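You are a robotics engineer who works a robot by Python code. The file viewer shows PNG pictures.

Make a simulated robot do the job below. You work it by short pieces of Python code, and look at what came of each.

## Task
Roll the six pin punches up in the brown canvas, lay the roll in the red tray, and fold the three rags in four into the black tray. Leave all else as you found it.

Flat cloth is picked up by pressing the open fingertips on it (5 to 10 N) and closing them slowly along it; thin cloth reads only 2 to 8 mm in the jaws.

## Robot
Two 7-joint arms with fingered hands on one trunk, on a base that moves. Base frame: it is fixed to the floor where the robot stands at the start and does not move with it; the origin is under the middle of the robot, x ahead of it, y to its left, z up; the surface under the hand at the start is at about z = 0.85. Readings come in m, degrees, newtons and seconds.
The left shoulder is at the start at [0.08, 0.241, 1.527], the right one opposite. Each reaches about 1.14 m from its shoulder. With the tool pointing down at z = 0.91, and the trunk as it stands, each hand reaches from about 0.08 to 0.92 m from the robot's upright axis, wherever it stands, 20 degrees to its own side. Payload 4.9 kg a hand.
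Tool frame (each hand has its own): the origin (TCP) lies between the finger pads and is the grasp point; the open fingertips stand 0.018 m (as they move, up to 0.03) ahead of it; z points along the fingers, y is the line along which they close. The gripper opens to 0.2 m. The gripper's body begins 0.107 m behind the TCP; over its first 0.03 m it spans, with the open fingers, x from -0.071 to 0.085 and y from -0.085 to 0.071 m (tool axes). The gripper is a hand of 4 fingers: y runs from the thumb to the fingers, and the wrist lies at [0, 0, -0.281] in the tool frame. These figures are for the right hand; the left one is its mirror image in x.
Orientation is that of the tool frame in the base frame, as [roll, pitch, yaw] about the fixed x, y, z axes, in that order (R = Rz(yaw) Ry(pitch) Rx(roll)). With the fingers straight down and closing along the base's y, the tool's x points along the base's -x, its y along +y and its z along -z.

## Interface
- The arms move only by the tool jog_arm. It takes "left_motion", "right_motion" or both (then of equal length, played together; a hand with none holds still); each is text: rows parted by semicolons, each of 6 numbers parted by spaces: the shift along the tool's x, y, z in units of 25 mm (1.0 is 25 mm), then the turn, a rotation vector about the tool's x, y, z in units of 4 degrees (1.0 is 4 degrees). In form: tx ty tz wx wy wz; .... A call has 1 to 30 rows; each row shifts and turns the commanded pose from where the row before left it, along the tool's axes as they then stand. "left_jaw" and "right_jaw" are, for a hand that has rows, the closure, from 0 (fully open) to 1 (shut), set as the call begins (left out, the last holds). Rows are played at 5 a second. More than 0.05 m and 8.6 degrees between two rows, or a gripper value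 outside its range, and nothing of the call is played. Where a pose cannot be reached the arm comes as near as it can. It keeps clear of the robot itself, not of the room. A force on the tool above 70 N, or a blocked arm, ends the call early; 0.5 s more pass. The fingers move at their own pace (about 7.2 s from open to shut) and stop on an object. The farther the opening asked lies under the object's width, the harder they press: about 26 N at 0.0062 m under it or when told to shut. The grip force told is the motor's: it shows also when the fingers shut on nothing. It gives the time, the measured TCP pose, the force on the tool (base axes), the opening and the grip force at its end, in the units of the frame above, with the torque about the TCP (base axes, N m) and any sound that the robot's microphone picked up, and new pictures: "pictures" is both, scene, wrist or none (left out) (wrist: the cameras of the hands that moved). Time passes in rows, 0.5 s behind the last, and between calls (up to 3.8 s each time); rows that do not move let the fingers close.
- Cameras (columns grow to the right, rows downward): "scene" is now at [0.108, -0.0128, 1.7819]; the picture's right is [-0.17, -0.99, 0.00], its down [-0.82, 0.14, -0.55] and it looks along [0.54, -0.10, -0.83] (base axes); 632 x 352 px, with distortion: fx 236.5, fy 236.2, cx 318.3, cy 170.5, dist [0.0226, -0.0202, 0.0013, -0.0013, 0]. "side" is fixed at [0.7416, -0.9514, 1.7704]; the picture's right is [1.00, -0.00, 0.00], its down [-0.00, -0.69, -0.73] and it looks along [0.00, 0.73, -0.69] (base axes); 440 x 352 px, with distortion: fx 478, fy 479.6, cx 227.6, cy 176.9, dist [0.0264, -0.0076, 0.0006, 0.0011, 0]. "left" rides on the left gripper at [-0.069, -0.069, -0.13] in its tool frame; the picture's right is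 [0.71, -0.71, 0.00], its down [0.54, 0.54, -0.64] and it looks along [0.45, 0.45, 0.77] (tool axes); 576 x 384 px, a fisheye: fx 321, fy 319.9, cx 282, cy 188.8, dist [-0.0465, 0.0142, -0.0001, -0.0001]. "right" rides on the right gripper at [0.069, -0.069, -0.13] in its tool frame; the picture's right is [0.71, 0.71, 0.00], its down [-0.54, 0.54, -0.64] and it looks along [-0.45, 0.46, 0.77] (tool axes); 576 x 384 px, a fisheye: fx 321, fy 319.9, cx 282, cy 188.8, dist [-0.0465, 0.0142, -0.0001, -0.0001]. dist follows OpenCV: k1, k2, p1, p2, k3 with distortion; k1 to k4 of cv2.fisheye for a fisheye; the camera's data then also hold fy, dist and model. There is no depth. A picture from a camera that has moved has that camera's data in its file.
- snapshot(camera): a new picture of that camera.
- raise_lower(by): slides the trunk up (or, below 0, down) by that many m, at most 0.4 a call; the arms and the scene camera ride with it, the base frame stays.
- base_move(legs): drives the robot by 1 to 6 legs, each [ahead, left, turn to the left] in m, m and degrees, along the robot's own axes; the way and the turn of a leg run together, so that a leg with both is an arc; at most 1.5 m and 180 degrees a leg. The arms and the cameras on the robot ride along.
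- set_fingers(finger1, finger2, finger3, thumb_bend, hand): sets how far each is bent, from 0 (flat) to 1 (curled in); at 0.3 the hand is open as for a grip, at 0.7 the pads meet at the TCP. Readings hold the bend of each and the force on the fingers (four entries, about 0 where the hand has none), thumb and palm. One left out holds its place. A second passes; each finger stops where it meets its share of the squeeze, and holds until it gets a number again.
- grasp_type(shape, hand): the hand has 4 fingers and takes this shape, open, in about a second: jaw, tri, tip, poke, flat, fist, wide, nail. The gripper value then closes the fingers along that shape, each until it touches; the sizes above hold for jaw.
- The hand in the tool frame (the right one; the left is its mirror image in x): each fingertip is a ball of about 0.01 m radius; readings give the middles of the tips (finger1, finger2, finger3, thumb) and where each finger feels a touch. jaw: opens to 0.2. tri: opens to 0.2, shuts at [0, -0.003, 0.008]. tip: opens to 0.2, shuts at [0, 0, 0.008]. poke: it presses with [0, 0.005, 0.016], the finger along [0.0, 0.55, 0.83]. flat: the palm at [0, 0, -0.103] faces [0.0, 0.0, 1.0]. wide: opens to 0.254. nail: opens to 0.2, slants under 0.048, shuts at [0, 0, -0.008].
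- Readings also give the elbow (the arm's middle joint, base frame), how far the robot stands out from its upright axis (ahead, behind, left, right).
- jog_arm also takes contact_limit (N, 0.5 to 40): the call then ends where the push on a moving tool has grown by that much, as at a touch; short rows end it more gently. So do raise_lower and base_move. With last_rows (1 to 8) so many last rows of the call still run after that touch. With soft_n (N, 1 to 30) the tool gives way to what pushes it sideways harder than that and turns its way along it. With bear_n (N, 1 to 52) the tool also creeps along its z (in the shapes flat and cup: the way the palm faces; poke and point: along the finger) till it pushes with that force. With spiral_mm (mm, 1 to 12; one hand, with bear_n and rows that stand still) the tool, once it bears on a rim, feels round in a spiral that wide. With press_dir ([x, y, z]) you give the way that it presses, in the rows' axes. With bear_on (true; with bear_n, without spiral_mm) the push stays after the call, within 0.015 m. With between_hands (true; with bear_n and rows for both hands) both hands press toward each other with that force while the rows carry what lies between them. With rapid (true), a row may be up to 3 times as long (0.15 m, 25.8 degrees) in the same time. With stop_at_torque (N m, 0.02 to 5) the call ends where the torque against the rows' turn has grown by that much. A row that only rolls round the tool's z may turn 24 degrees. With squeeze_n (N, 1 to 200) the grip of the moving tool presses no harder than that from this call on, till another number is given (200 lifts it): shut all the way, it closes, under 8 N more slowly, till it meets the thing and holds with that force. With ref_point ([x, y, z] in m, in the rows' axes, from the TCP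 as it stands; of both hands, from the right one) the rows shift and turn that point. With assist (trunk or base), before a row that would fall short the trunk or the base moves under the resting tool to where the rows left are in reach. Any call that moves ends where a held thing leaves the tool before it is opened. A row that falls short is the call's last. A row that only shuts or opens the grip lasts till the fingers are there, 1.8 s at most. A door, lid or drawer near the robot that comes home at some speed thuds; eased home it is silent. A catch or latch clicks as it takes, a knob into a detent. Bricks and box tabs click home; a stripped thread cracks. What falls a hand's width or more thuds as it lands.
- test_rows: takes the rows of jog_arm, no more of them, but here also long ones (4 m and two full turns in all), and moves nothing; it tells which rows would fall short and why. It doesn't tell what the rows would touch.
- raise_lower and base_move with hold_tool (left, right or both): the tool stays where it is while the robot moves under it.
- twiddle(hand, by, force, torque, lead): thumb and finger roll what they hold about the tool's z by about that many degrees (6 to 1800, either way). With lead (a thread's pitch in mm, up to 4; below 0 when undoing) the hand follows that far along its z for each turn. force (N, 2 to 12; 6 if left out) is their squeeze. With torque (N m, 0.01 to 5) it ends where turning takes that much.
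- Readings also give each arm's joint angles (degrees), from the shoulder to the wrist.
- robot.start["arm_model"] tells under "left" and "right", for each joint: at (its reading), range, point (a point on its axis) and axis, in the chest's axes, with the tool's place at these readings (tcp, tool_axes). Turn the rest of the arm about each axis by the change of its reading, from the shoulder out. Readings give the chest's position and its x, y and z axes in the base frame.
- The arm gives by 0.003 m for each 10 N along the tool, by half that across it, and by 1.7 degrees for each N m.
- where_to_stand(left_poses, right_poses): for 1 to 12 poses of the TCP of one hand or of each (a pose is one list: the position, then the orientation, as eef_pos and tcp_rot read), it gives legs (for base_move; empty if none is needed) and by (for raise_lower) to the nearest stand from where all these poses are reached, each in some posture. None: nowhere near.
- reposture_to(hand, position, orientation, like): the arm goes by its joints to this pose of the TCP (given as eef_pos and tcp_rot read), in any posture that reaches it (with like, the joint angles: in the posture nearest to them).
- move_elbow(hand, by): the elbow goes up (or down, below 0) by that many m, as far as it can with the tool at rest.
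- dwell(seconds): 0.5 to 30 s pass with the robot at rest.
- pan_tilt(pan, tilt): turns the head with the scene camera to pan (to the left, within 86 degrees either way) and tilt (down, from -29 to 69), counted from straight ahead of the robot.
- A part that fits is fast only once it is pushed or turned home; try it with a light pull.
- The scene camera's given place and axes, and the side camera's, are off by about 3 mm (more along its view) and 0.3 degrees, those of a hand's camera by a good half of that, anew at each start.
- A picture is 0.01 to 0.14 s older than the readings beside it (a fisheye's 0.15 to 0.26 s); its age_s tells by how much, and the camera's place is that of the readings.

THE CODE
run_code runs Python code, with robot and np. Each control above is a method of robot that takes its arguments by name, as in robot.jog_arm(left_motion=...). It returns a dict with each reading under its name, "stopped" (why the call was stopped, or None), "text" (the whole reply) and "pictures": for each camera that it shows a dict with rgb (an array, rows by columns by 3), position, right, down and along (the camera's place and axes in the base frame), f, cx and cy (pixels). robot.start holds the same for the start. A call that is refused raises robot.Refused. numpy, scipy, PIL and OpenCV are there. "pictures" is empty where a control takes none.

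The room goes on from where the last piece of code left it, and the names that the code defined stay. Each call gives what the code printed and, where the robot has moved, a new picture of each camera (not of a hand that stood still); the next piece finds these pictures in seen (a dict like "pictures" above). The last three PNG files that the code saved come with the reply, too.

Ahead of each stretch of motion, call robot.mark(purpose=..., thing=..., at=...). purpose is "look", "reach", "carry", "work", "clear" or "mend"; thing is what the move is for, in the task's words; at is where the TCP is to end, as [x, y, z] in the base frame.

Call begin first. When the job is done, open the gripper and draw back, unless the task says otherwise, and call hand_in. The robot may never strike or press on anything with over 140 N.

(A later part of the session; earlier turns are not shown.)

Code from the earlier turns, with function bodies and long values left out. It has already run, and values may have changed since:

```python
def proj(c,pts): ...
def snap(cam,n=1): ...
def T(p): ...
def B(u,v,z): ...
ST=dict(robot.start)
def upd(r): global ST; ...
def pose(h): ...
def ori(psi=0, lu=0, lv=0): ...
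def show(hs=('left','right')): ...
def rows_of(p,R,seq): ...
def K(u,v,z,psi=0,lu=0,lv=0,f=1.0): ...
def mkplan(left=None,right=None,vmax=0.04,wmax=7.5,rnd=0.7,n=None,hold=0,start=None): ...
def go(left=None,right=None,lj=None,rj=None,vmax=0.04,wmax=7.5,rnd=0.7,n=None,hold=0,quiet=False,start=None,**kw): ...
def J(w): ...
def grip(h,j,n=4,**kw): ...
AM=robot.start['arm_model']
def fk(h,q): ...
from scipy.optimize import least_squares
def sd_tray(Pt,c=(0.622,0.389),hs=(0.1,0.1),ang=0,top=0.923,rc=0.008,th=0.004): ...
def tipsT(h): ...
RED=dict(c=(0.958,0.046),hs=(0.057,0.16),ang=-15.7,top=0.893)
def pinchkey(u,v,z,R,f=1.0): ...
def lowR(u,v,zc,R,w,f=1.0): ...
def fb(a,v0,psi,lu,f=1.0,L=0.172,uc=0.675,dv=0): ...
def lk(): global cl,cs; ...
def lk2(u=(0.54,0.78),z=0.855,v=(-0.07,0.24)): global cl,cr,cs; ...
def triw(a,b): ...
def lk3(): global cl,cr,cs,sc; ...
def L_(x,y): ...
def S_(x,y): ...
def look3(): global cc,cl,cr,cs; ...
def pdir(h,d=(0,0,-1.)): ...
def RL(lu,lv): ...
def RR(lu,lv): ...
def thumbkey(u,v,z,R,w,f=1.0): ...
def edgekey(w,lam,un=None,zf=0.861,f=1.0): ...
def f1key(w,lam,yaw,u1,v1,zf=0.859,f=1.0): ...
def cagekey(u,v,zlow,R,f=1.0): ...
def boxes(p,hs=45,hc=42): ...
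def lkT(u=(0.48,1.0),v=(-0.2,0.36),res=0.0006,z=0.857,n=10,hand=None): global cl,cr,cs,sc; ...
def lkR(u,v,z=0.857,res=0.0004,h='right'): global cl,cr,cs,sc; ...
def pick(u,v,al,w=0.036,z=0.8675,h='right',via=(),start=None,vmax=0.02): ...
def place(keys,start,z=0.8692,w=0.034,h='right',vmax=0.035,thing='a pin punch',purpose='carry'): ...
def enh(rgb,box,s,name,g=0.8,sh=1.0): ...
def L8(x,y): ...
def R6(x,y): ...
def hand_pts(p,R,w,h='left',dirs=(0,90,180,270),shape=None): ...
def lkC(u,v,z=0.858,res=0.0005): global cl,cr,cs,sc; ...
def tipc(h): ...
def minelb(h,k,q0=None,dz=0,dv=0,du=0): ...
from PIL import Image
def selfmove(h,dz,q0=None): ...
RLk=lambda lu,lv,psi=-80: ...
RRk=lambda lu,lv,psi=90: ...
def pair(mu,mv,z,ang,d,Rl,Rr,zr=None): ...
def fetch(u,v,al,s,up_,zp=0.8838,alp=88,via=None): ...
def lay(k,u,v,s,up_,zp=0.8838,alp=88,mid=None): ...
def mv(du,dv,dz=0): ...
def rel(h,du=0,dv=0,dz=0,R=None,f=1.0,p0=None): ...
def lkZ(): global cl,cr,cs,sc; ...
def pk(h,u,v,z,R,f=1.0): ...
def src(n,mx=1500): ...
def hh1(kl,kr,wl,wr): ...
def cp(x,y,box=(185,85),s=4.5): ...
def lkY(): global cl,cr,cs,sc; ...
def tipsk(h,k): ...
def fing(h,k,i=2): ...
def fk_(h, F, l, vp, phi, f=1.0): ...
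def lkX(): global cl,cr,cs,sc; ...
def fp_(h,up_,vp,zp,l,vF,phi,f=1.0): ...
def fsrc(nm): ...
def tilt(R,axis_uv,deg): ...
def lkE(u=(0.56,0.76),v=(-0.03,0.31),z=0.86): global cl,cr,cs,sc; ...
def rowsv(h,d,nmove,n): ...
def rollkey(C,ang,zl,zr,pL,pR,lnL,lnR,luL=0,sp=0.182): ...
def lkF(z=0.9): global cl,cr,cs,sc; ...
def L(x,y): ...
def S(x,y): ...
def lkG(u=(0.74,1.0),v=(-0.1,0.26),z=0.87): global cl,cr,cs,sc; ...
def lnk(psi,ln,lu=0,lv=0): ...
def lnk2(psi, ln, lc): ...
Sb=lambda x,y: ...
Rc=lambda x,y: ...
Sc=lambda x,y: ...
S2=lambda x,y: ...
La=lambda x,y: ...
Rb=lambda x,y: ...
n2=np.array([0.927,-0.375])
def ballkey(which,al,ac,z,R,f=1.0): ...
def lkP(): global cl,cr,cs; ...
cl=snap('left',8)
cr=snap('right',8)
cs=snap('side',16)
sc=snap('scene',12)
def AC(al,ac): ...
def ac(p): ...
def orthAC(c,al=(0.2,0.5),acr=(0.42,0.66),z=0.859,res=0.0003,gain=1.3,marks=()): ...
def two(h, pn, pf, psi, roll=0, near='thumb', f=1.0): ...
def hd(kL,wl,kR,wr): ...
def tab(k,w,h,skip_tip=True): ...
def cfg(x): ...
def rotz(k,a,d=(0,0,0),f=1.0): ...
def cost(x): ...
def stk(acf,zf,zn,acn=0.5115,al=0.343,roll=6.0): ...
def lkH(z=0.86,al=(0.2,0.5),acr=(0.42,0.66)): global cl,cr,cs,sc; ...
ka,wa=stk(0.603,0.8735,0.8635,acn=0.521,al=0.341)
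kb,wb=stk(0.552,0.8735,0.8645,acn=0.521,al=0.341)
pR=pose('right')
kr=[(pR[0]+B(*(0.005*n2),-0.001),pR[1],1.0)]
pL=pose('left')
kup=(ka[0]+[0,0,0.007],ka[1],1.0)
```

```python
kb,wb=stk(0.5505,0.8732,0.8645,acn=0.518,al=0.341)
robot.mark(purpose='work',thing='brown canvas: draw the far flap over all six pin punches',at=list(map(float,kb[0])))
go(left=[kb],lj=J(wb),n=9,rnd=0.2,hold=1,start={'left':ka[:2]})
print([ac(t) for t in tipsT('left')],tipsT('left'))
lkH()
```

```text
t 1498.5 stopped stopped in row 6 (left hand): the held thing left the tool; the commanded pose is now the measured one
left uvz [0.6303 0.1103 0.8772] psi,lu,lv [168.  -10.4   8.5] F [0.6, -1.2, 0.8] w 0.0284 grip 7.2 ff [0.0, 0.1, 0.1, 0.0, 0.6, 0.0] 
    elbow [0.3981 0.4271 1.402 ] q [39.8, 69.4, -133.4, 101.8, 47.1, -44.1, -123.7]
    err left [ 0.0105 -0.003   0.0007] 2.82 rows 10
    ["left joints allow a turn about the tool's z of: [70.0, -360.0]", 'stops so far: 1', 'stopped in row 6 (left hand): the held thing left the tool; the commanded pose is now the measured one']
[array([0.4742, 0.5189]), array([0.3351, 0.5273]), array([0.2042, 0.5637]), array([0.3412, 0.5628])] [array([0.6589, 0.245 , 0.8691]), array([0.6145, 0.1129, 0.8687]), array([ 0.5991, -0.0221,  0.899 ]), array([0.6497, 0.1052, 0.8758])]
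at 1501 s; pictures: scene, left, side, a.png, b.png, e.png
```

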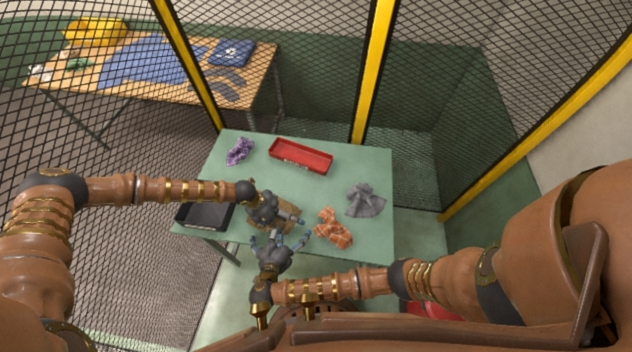

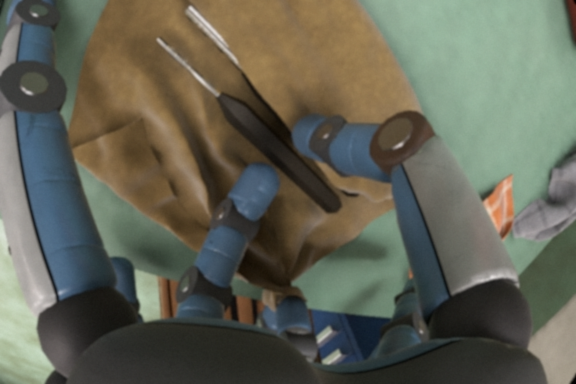

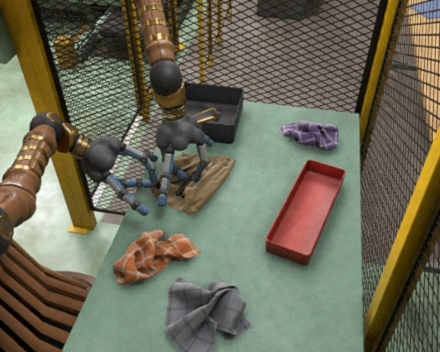

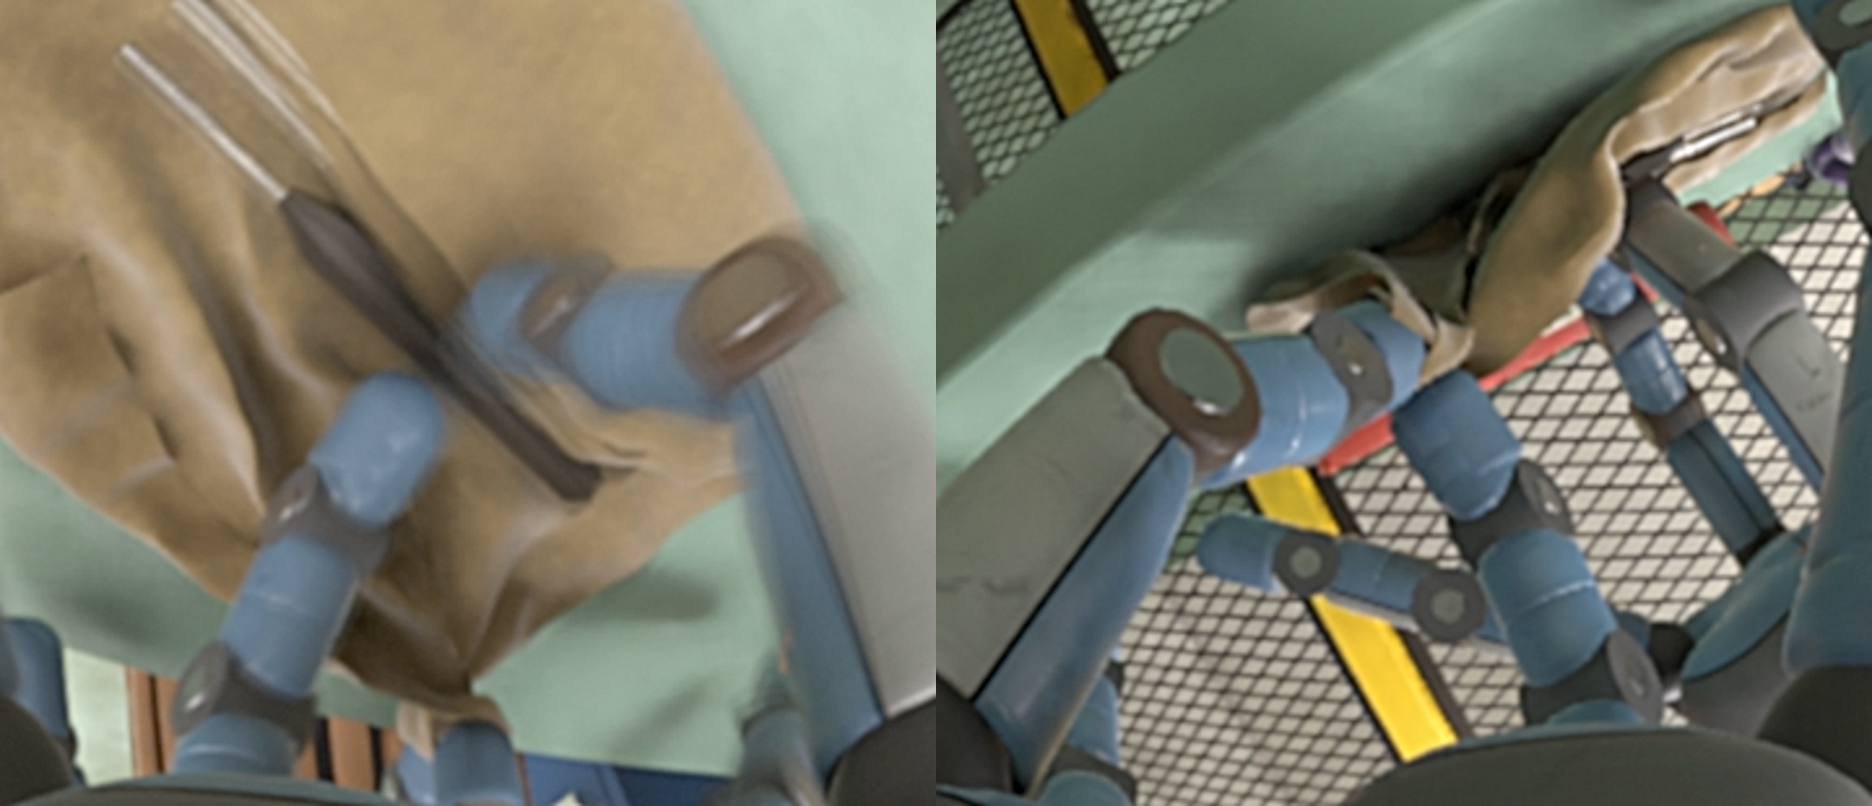

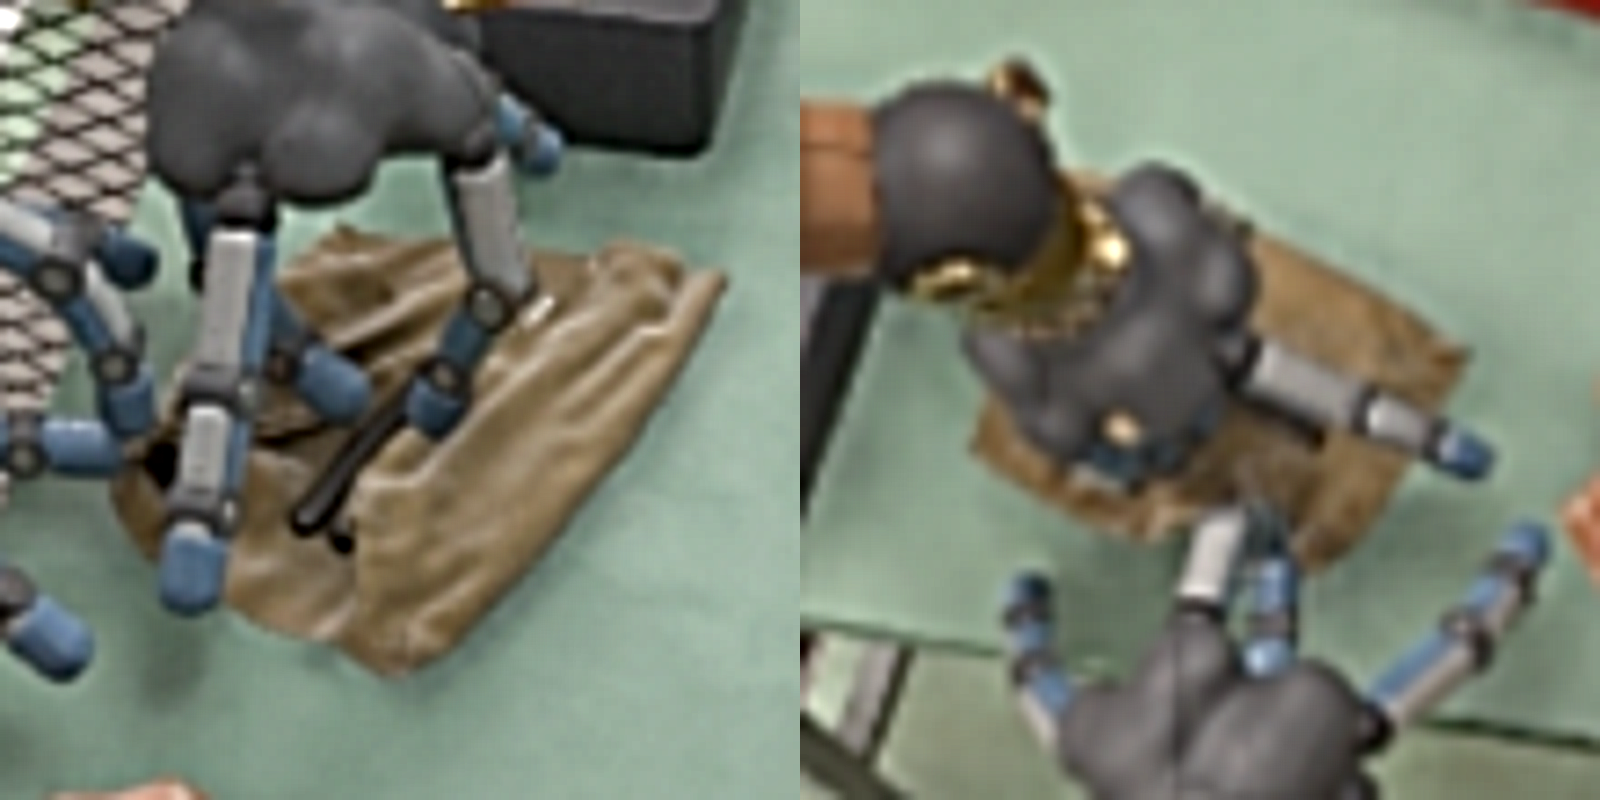

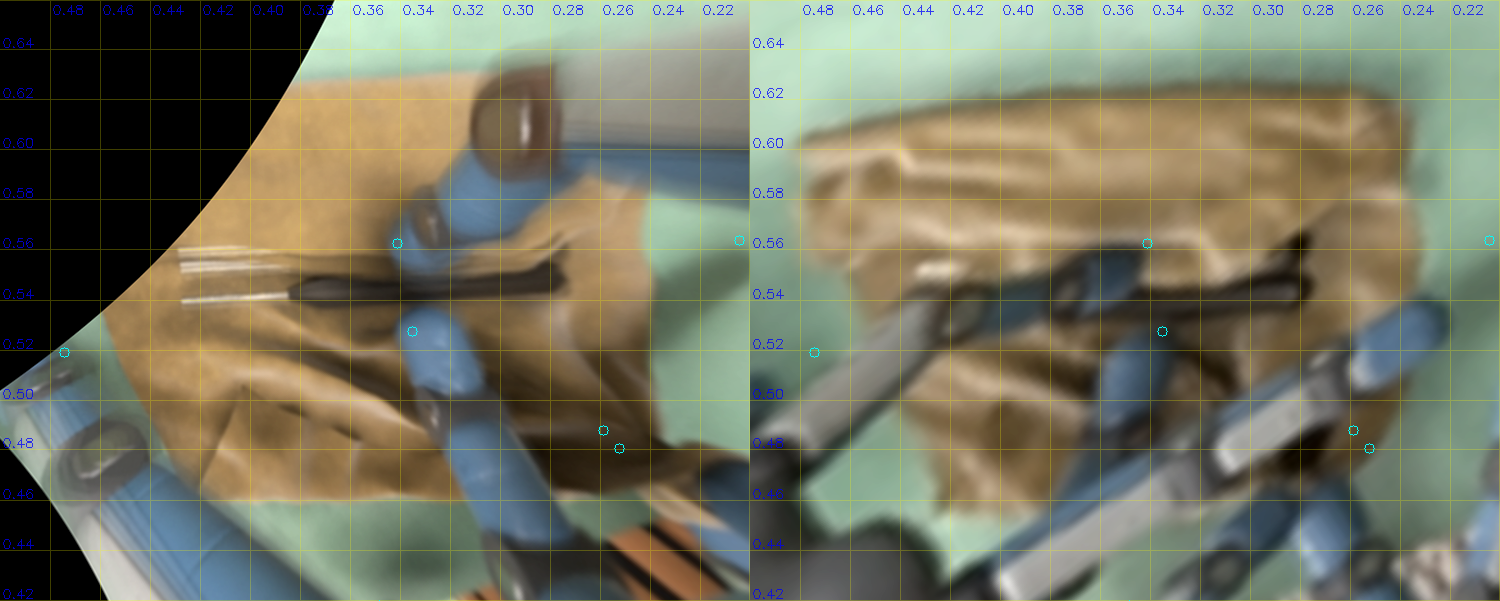

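```python
def lev(acn,z,al=0.338,roll=6.0,sp=0.037,dz=0.0): return two('left',(al-0.003,acn,z),(al+0.003,acn+sp,z+dz),0,roll,near='f')
ka,wa=lev(0.567,0.8742);kb,wb=lev(0.519,0.8742)
pL=pose('left');pR=pose('right');kr=[(pR[0]+B(*(-0.004*n2),-0.002),pR[1],1.0)]
kl=[(pL[0]+[0,0,0.012],pL[1],0.7),(ka[0]+[0,0,0.012],ka[1],0.8),(ka[0],ka[1],0.3)]
print(wa,hd(kb,wb,kr[0],0.007),tipsk('left',ka))
robot.mark(purpose='work',thing='brown canvas: draw the far flap over all six pin punches',at=list(map(float,kb[0])))
go(left=kl,lj=J(wa),vmax=0.012,hold=1)
print([ac(t) for t in tipsT('left')],tipsT('left'))
if not ST.get('stopped'):
    go(left=[kb],right=kr,vmax=0.006,hold=1,start={'left':ka[:2]})
    print([ac(t) for t in tipsT('left')],tipsT('left'))
lkH()
```

```text
0.01748246750148656 0.02482124125758359 [[0.7001, 0.2289, 0.8745], [0.6525, 0.098, 0.8772], [0.6394, -0.0381, 0.9039], [0.6883, 0.0891, 0.8766]]
t 1504.0 stopped None
left uvz [0.6701 0.0941 0.8828] psi,lu,lv [167.3   1.4   5.9] F [1.2, -1.7, 3.3] w 0.0178 grip 0.0 ff [0.0, 0.1, 0.0, 0.1, 2.2, 0.1] 
    elbow [0.4689 0.3728 1.422 ] q [27.7, 71.9, -128.6, 89.6, 73.1, -49.3, -138.4]
    err left [ 0.0004 -0.0005  0.0006] 0.17 rows 12
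    ["left joints allow a turn about the tool's z of: [30.0, -350.0]", 'stops so far: 1']
[array([0.4837, 0.5624]), array([0.3346, 0.5673]), array([0.1965, 0.6097]), array([0.3404, 0.6027])] [array([0.7028, 0.2375, 0.8806]), array([0.6514, 0.0974, 0.8754]), array([ 0.6389, -0.0465,  0.9125]), array([0.6864, 0.0895, 0.8764])]
t 1506.7 stopped None
left uvz [0.6254 0.1119 0.8835] psi,lu,lv [167.3   1.3   6. ] F [1.8, -1.5, 2.2] w 0.0175 grip 0.0 ff [0.0, 0.0, 0.0, 0.0, 3.0, 0.0] 
    elbow [0.4464 0.4013 1.43  ] q [32.3, 73.3, -132.2, 96.6, 68.3, -48.2, -134.1]
right uvz [0.5321 0.0544 0.8875] psi,lu,lv [ 15.4 -54.3  -5.8] F [-1.5, -1.2, -0.1] w 0.0073 grip 26.1 ff [0.0, 0.0, 0.1, 0.0, 0.0, 0.0] 
    elbow [ 0.3907 -0.366   1.144 ] q [43.1, 13.7, -129.4, 91.3, -43.5, -92.0, 91.3]
    err left [ 0.0002 -0.0007  0.0013] 0.15 rows 11
    err right [ 0.0002 -0.      0.    ] 0.1 rows 11
    ["left joints allow a turn about the tool's z of: [40.0, -360.0]", "right joints allow a turn about the tool's z of: [80.0, -330.0]", 'stops so far: 1']
[array([0.4835, 0.5143]), array([0.3349, 0.5192]), array([0.1962, 0.5616]), array([0.3406, 0.5551])] [array([0.6581, 0.2553, 0.8813]), array([0.6069, 0.1158, 0.8762]), array([ 0.5942, -0.0287,  0.9132]), array([0.6423, 0.1076, 0.8755])]
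at 1508 s; pictures: scene, right, left, side, a.png, b.png, e.png
```

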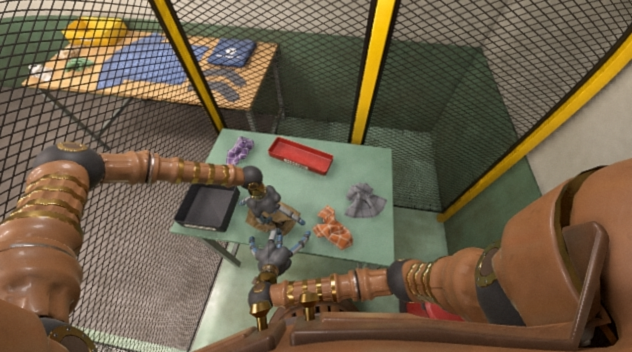

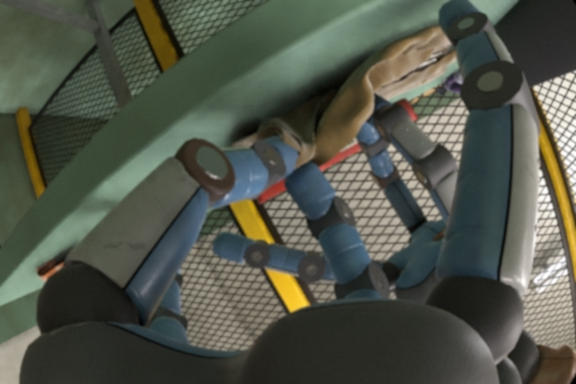

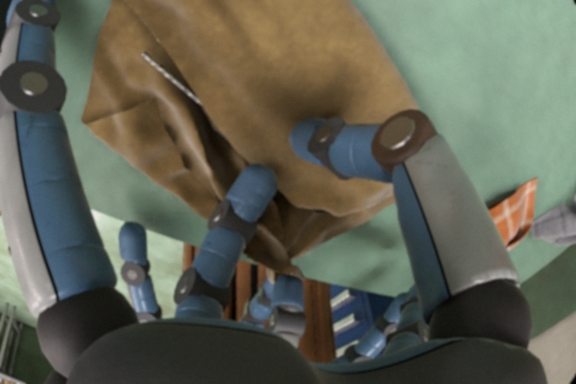

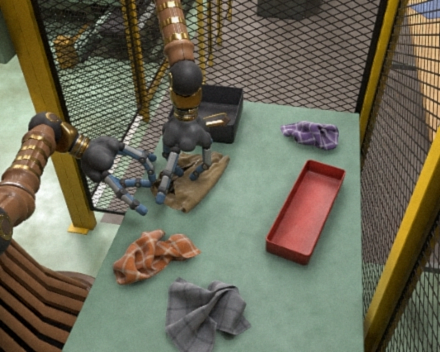

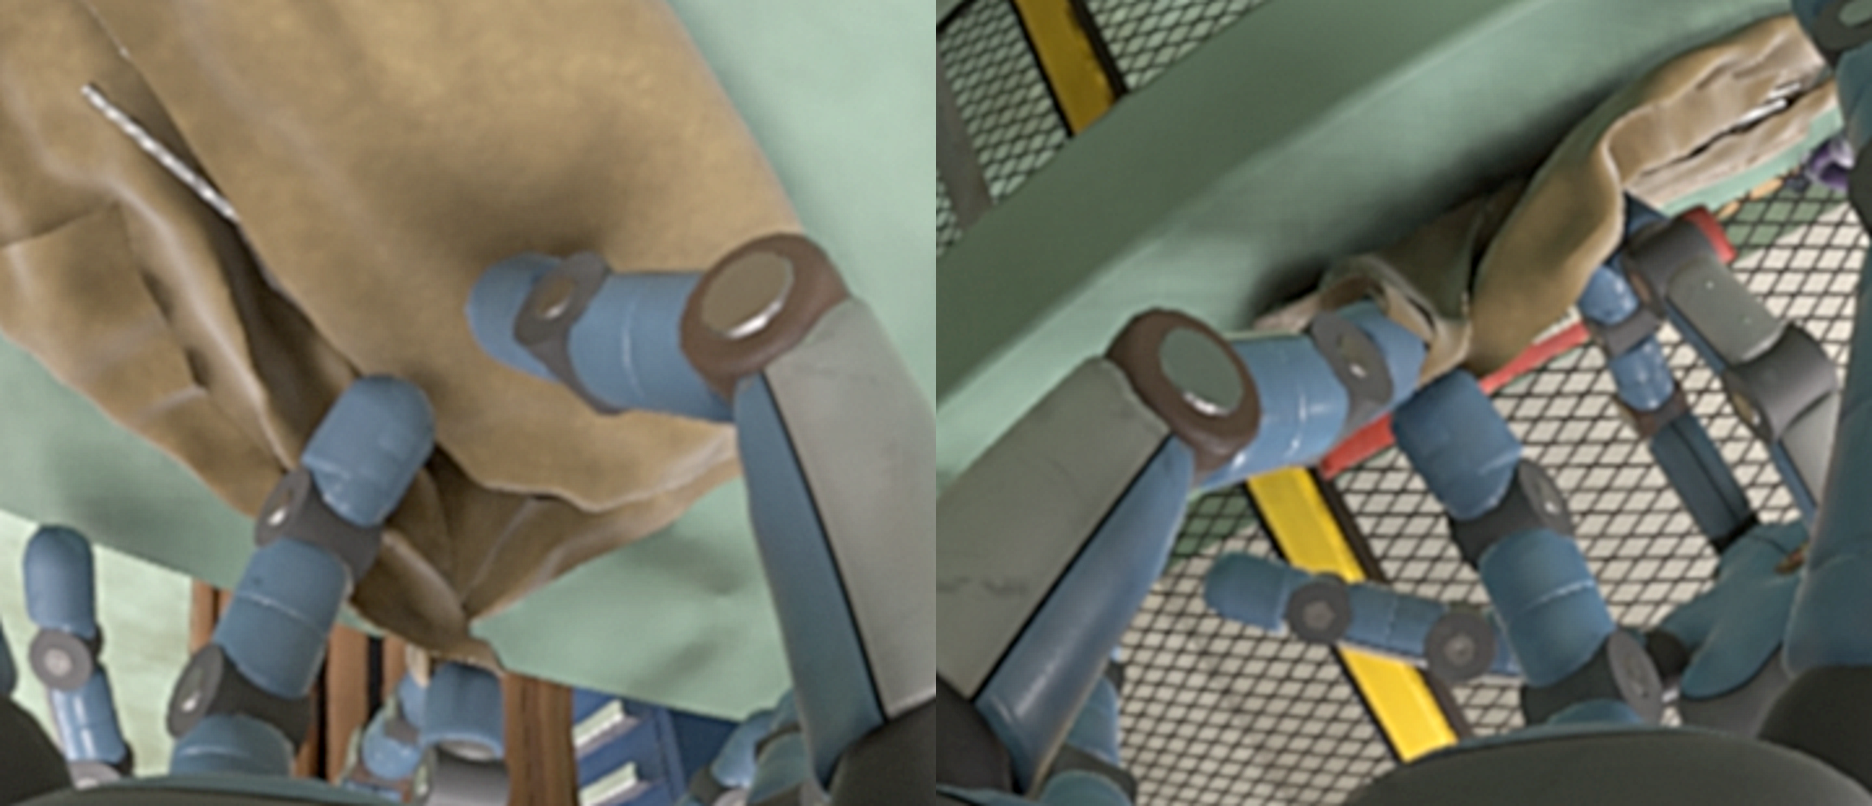

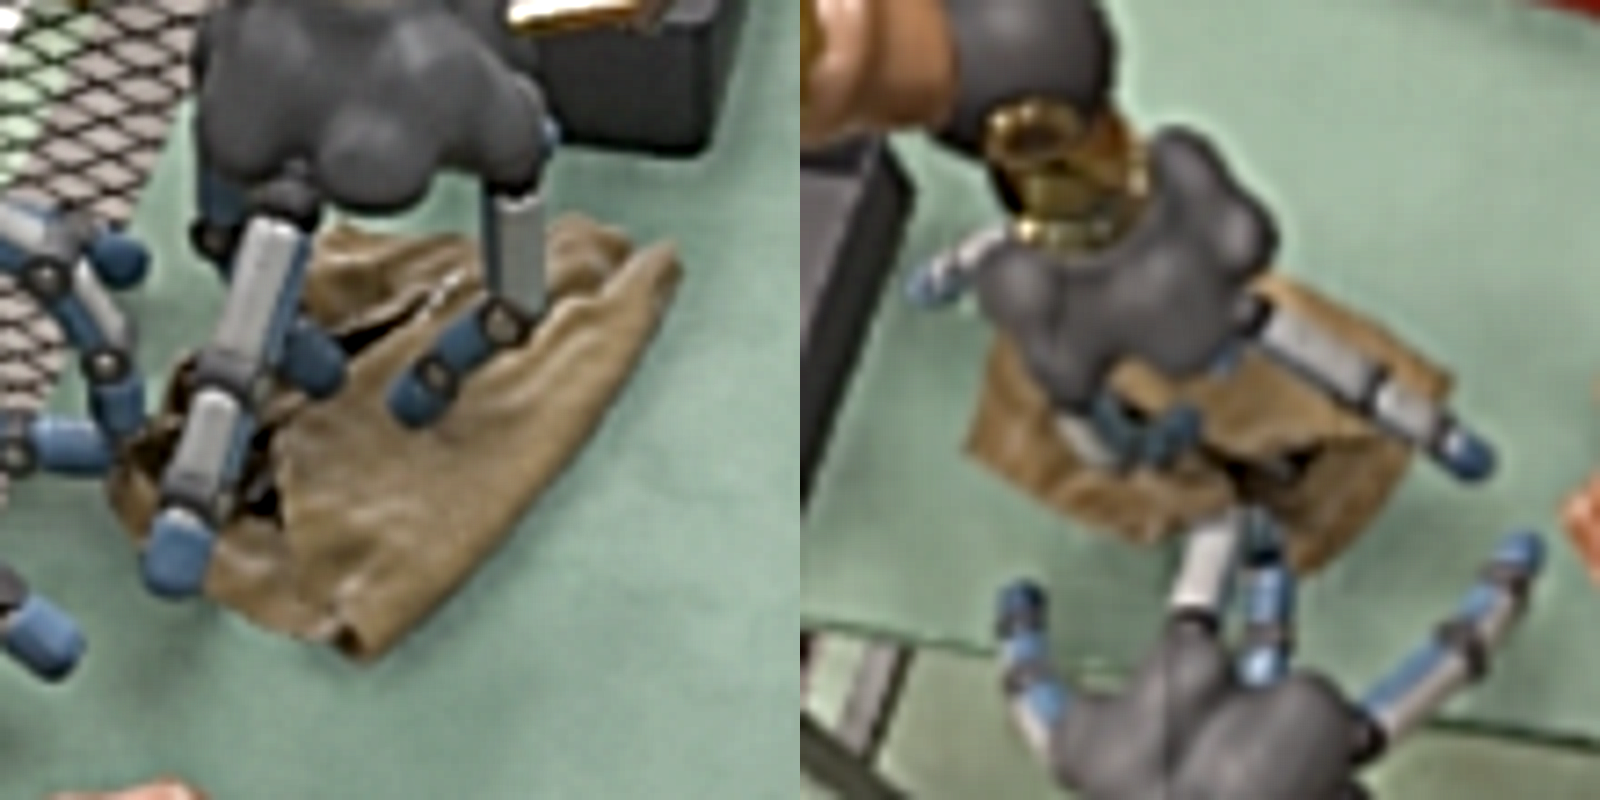

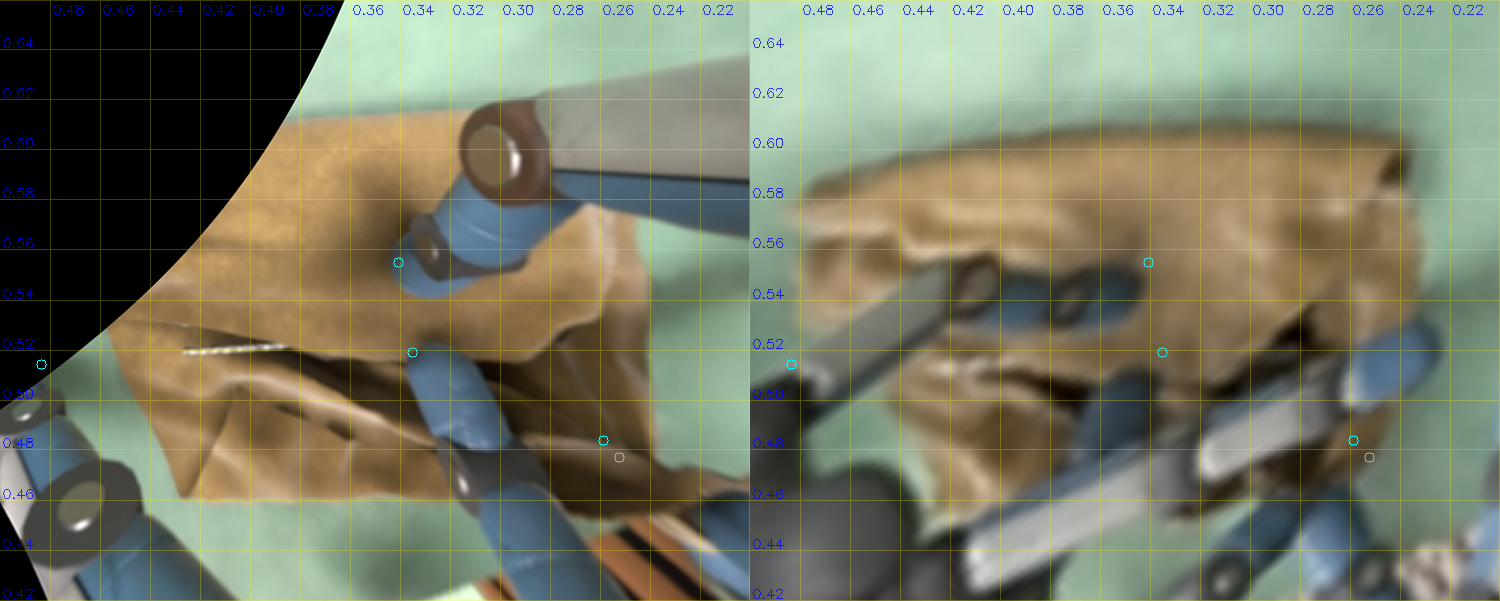

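```python
def plan2(left=None,right=None,dl=0,dr=0,vl=0.04,vr=0.04,wmax=7.5,nl=None,nr=None,start=None,hold=0):
    out={}
    for h,keys,d,v,n in(('left',left,dl,vl,nl),('right',right,dr,vr,nr)):
        if keys is None: continue
        p,R=(start[h] if start and h in start else pose(h))
        seq=mkplan(**{h:keys},vmax=v,wmax=wmax,n=n,start={h:(p,R)})[h][1]
        out[h]=[(p,R),[(p,R)]*d+list(seq)]
    N=max(len(o[1]) for o in out.values())+hold
    for h,o in out.items(): o[1]+= [o[1][-1]]*(N-len(o[1]))
    return out
def chk2(pl,wl=0.05,wr=0.007,dotest=True):
    N=len(next(iter(pl.values()))[1]);S={h:(pl[h][1] if h in pl else [pose(h)]*N) for h in('left','right')}
    print('hand-hand',[int(round(hd(a,wl,b,wr)*1000)) for a,b in zip(S['left'],S['right'])])
    for h,w in(('left',wl),('right',wr)):
        if h not in pl: continue
        o=[]
        for k in S[h]:
            Pt,rad=hand_pts(k[0],k[1],w,h);o.append([(sd_tray(Pt)-rad).min(),(sd_tray(Pt,**RED)-rad).min(),tab(k,w,h),(0.565-Pt[:,1]-rad).min(),(1.13-Pt[:,0]-rad).min()])
        o=np.array(o);print(h,'black,red,table,lf,bf',np.round(o.min(0)*1000,1),o.argmin(0))
        q=np.array(ST[h+'_joint angles'],float);lo=np.array(AM[h]['range'])[:,0]-1;hi=np.array(AM[h]['range'])[:,1]+1;E=[]
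        for p,R in S[h]:
            q0=q.copy()
            def f(x):
                a,Q,pts=fk(h,x);return np.r_[(a-p)*100,(R.inv()*Q).as_rotvec()*20,(x-q0)*0.003]
            q=least_squares(f,np.clip(q,lo+.1,hi-.1),bounds=(lo,hi),xtol=1e-5,ftol=1e-5).x;E.append(T(fk(h,q)[2][3]))
        E=np.array(E);print('   elbow v',E[:,1].min().round(3),E[:,1].max().round(3),'q',np.round(q))
    if dotest:
        a={}
        for h in pl:
            seq=pl[h][1];idx=np.unique(np.round(np.linspace(0,N-1,min(N,30))).astype(int));a[h+'_motion']='; '.join(rows_of(*pose(h),[seq[i] for i in idx]))
        print(robot.test_rows(**a)['text'].split('\n')[0][:600])
def run2(pl,lj=None,rj=None,**kw):
    rows={h:rows_of(*pl[h][0],pl[h][1]) for h in pl};N=len(next(iter(rows.values())))
    nch=int(np.ceil(N/30));cut=np.round(np.linspace(0,N,nch+1)).astype(int)
    for i in range(nch):
        a=dict(kw)
        for h in pl: a[h+'_motion']='; '.join(rows[h][cut[i]:cut[i+1]])
        if lj is not None: a['left_jaw']=float(lj)
        if rj is not None: a['right_jaw']=float(rj)
        r=upd(robot.jog_arm(**a))
        if r.get('stopped'): break
    show(tuple(pl))
    for h in pl:
        p,R=pose(h);q,Q=pl[h][1][-1][:2];print('    err',h,T(p-q),round(np.degrees((R.inv()*Q).magnitude()),2),'rows',N)
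    extra=[l for l in r['text'].split('\n') if not l.startswith(('left_','right_','t:','trunk travel','robot x','stands out','chest','head pan','left joints','right joints'))]
    if extra: print('   ',extra)
    return r
pL=pose('left');kc=(pL[0],pL[1],1.0)
kh=pinchkey(*AC(0.392,0.478),0.895,ori(-104,0,0))
kl=[rotz(kc,0,(0,0,0.02),0.6),rotz(kc,22,(0.03,0.012,0.075)),K(0.63,0.165,0.965,-128,-2,0),kh]
kr=[pk('right',*AC(0.257,0.474),0.877,ori(60,-26.7,-34.9))]
pl=plan2(kl,kr,dr=6,vl=0.03);chk2(pl,0.045)
```

```text
hand-hand [28, 40, 48, 53, 58, 59, 58, 57, 58, 59, 57, 51, 43, 39, 39]
left black,red,table,lf,bf [ 16.2 167.5  25.9 275.2 376.7] [ 3 11  0 13 10]
   elbow v 0.402 0.452 q [  49.   66. -125.  103.   55.  -65.  -52.]
right black,red,table,lf,bf [ 90.  211.1   1.3 359.4 471.1] [ 0 13 13  0 13]
   elbow v -0.447 -0.365 q [  41.   44. -141.  107.  -20.  -60.   78.]
every row is in reach
at 1508 s; pictures: scene, side
```

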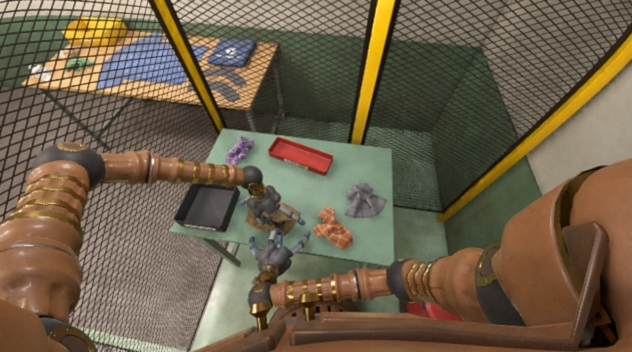

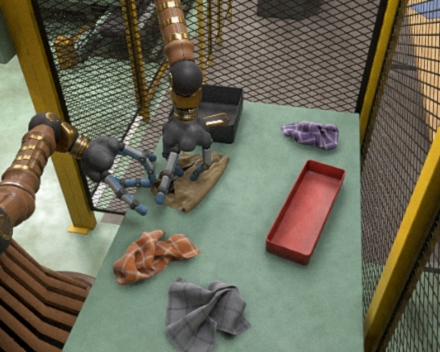

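```python
kr=[pk('right',*AC(0.257,0.474),0.878,ori(60,-26.7,-34.9))]
pl=plan2(kl,kr,dr=8,vl=0.03,nl=17,nr=9)
robot.mark(purpose='reach',thing='brown canvas: near hem',at=list(map(float,kh[0])))
run2(pl,lj=J(0.042))
lkH(z=0.856)
```

```text
t 1511.7 stopped None
left uvz [0.59   0.1841 0.902 ] psi,lu,lv [-104.1   -0.1   -0.3] F [0.5, -2.2, 0.0] w 0.0436 grip 0.1 ff [0.0, 0.0, 0.1, 0.1, 0.0, 0.0] 
    elbow [0.3379 0.4507 1.378 ] q [49.5, 65.5, -125.8, 104.2, 53.6, -65.7, -51.1]
right uvz [0.5305 0.0522 0.8761] psi,lu,lv [ 60.2 -26.3 -34.9] F [2.7, -1.9, -1.9] w 0.0073 grip 26.3 ff [0.1, 0.0, 0.0, 0.0, 0.0, 0.1] 
    elbow [ 0.5784 -0.4478  1.241 ] q [40.6, 43.9, -141.7, 107.3, -19.7, -60.9, 78.3]
    err left [-0.0001 -0.0001 -0.001 ] 0.32 rows 17
    err right [-0.0002  0.     -0.0003] 0.35 rows 17
    ['stops so far: 1']
at 1512 s; pictures: scene, right, left, side, a.png, b.png, e.png
```

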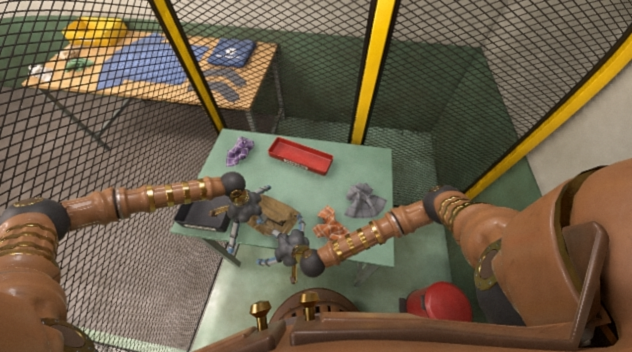

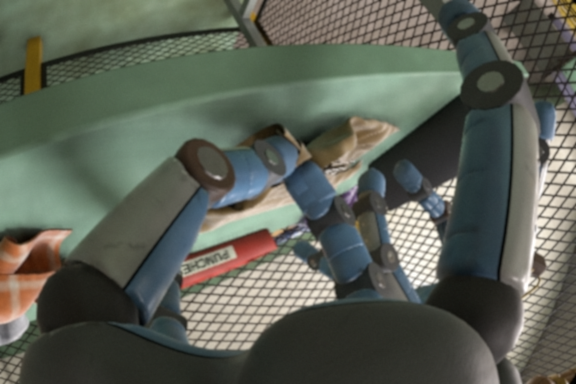

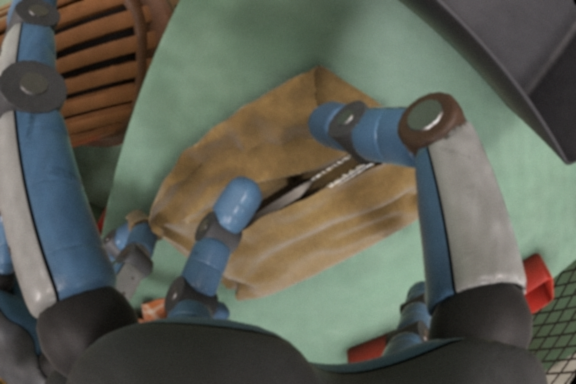

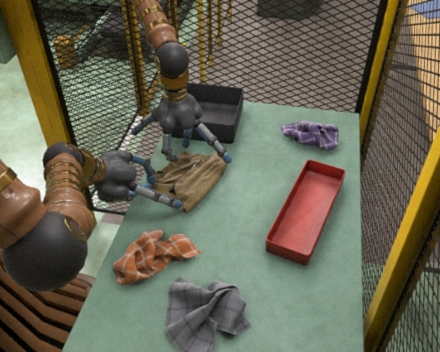

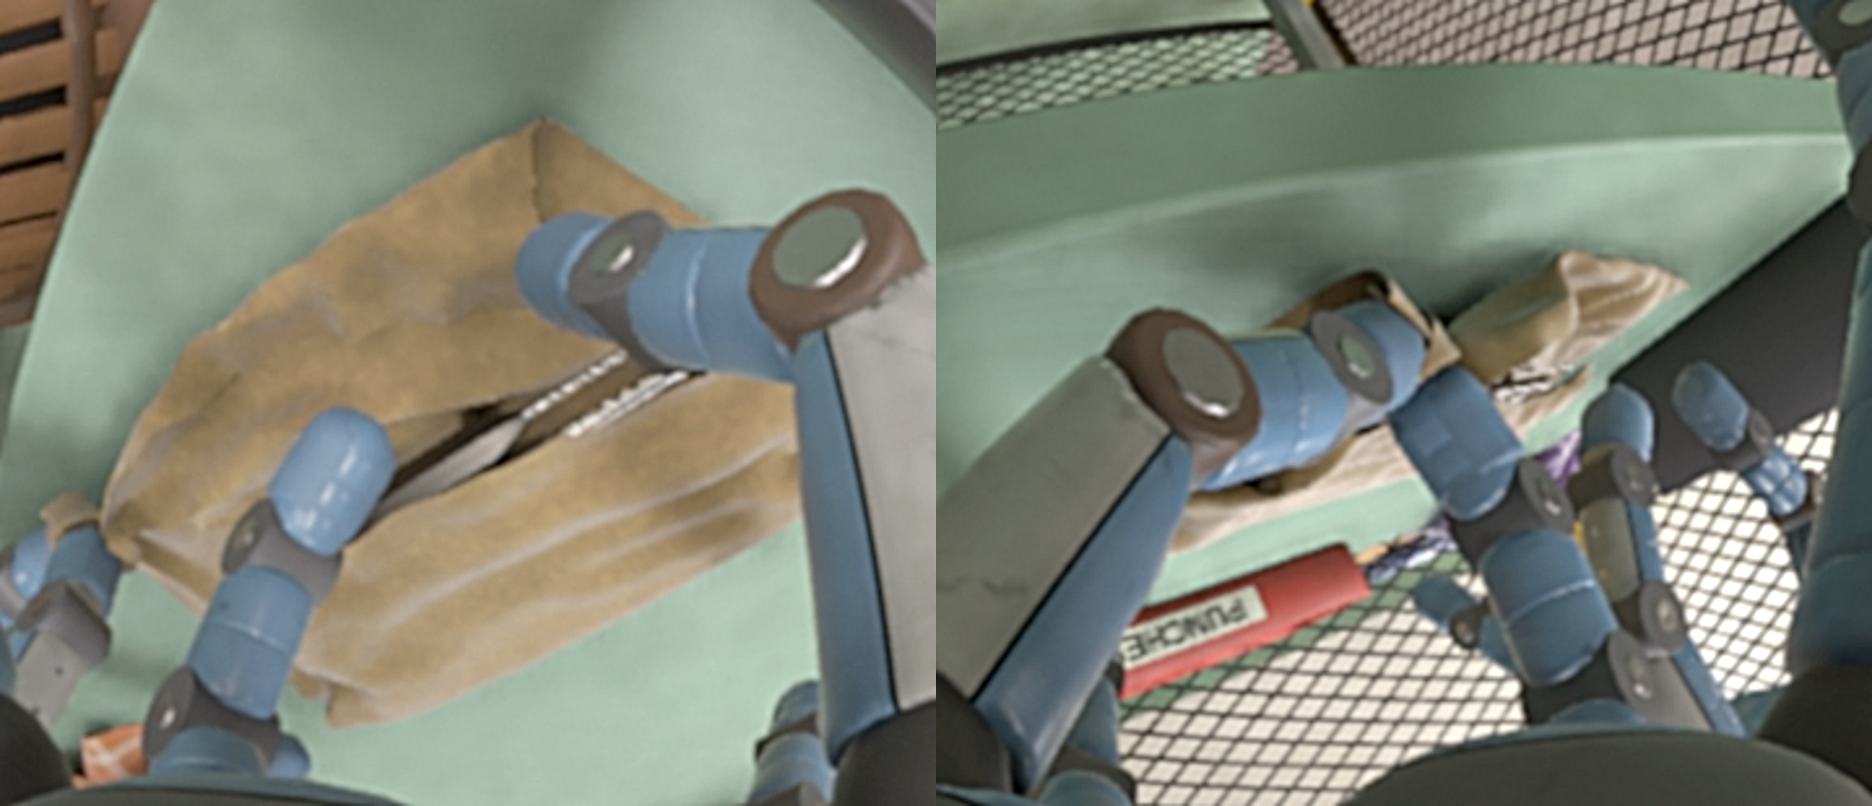

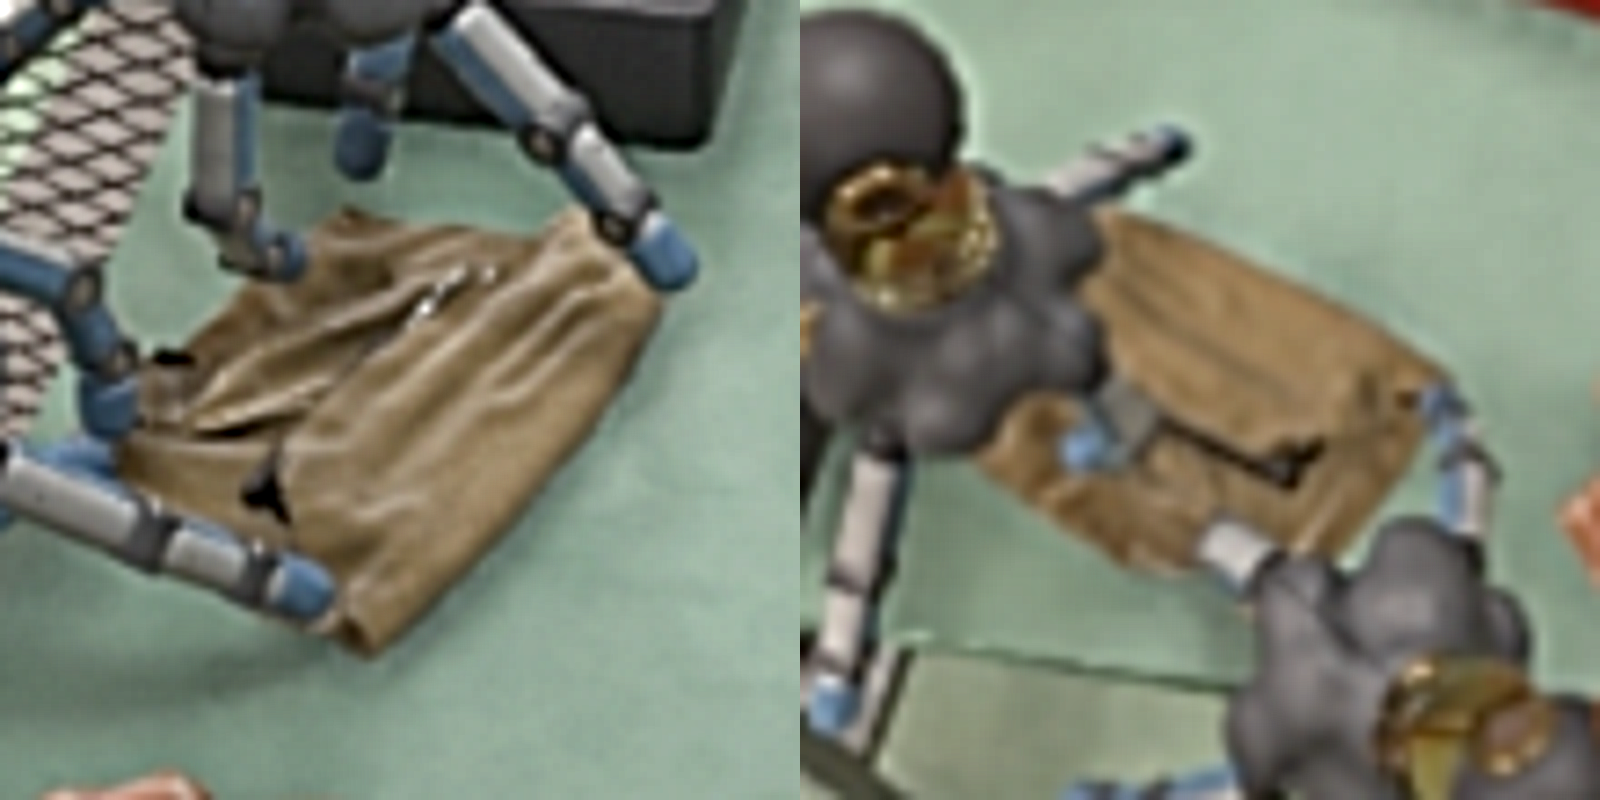

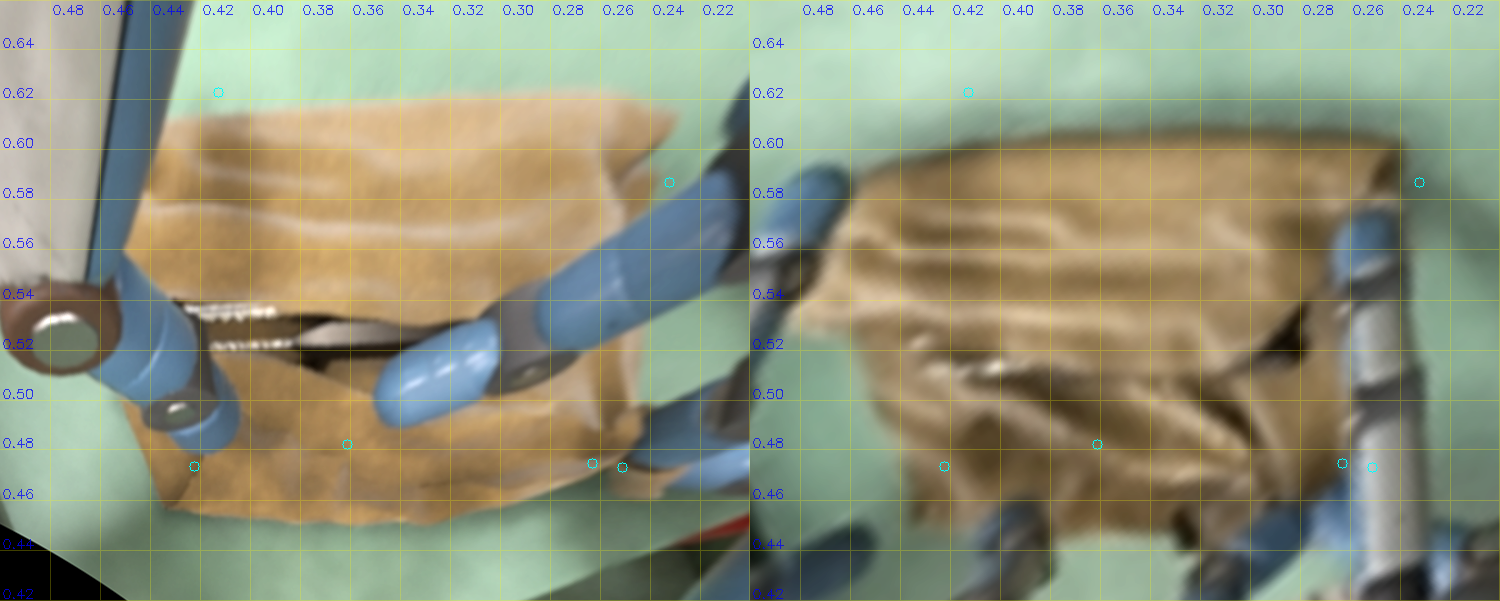

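```python
kp=pinchkey(*AC(0.389,0.468),0.8597,ori(-109,0,0))
pl=plan2([(kp[0]+[0,0,0.012],kp[1],1.0),(kp[0],kp[1],0.4)],None,vl=0.015);chk2(pl,0.043,dotest=False)
run2(pl)
grip('left',1.0,9,bear_n=8)
print([ac(t) for t in tipsT('left')],tipsT('left'))
lkH(z=0.856)
```

```text
hand-hand [38, 35, 34, 33, 33, 33]
left black,red,table,lf,bf [ 25.  181.1   9.  270.2 390.4] [3 0 5 5 0]
   elbow v 0.443 0.45 q [  49.   64. -128.  100.   53.  -62.  -57.]
t 1513.4 stopped None
left uvz [0.5802 0.1853 0.8689] psi,lu,lv [-108.9    0.     0.1] F [0.4, -0.9, 1.9] w 0.0436 grip 8.7 ff [0.1, 0.0, 0.0, 0.0, 0.1, 0.0] 
    elbow [0.336  0.4442 1.366 ] q [49.1, 64.0, -128.6, 100.9, 52.4, -62.1, -56.2]
    err left [0.0005 0.0002 0.0012] 0.14 rows 6
    ['stops so far: 1']
t 1516.4 stopped None
left uvz [0.581  0.185  0.8681] psi,lu,lv [-108.7   -0.9    0.5] F [-0.2, -1.2, 8.2] w 0.0112 grip 26.4 ff [0.0, 0.1, 0.0, 0.1, 0.1, 0.0] 
    elbow [0.3315 0.4465 1.365 ] q [49.8, 63.8, -128.8, 101.2, 51.5, -61.3, -55.9]
   tips [[-0.1159, 0.0011, 0.0066], [0.0002, 0.0075, 0.0033], [0.1209, -0.0009, 0.0042], [0.0001, -0.0116, 0.006]]
[array([0.3815, 0.3537]), array([0.3819, 0.4699]), array([0.3972, 0.5899]), array([0.4009, 0.4687])] [array([0.471 , 0.221 , 0.8595]), array([0.5788, 0.1778, 0.8648]), array([0.6958, 0.147 , 0.866 ]), array([0.5849, 0.1959, 0.8621])]
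at 1516 s; pictures: scene, left, side, a.png, b.png, e.png
```

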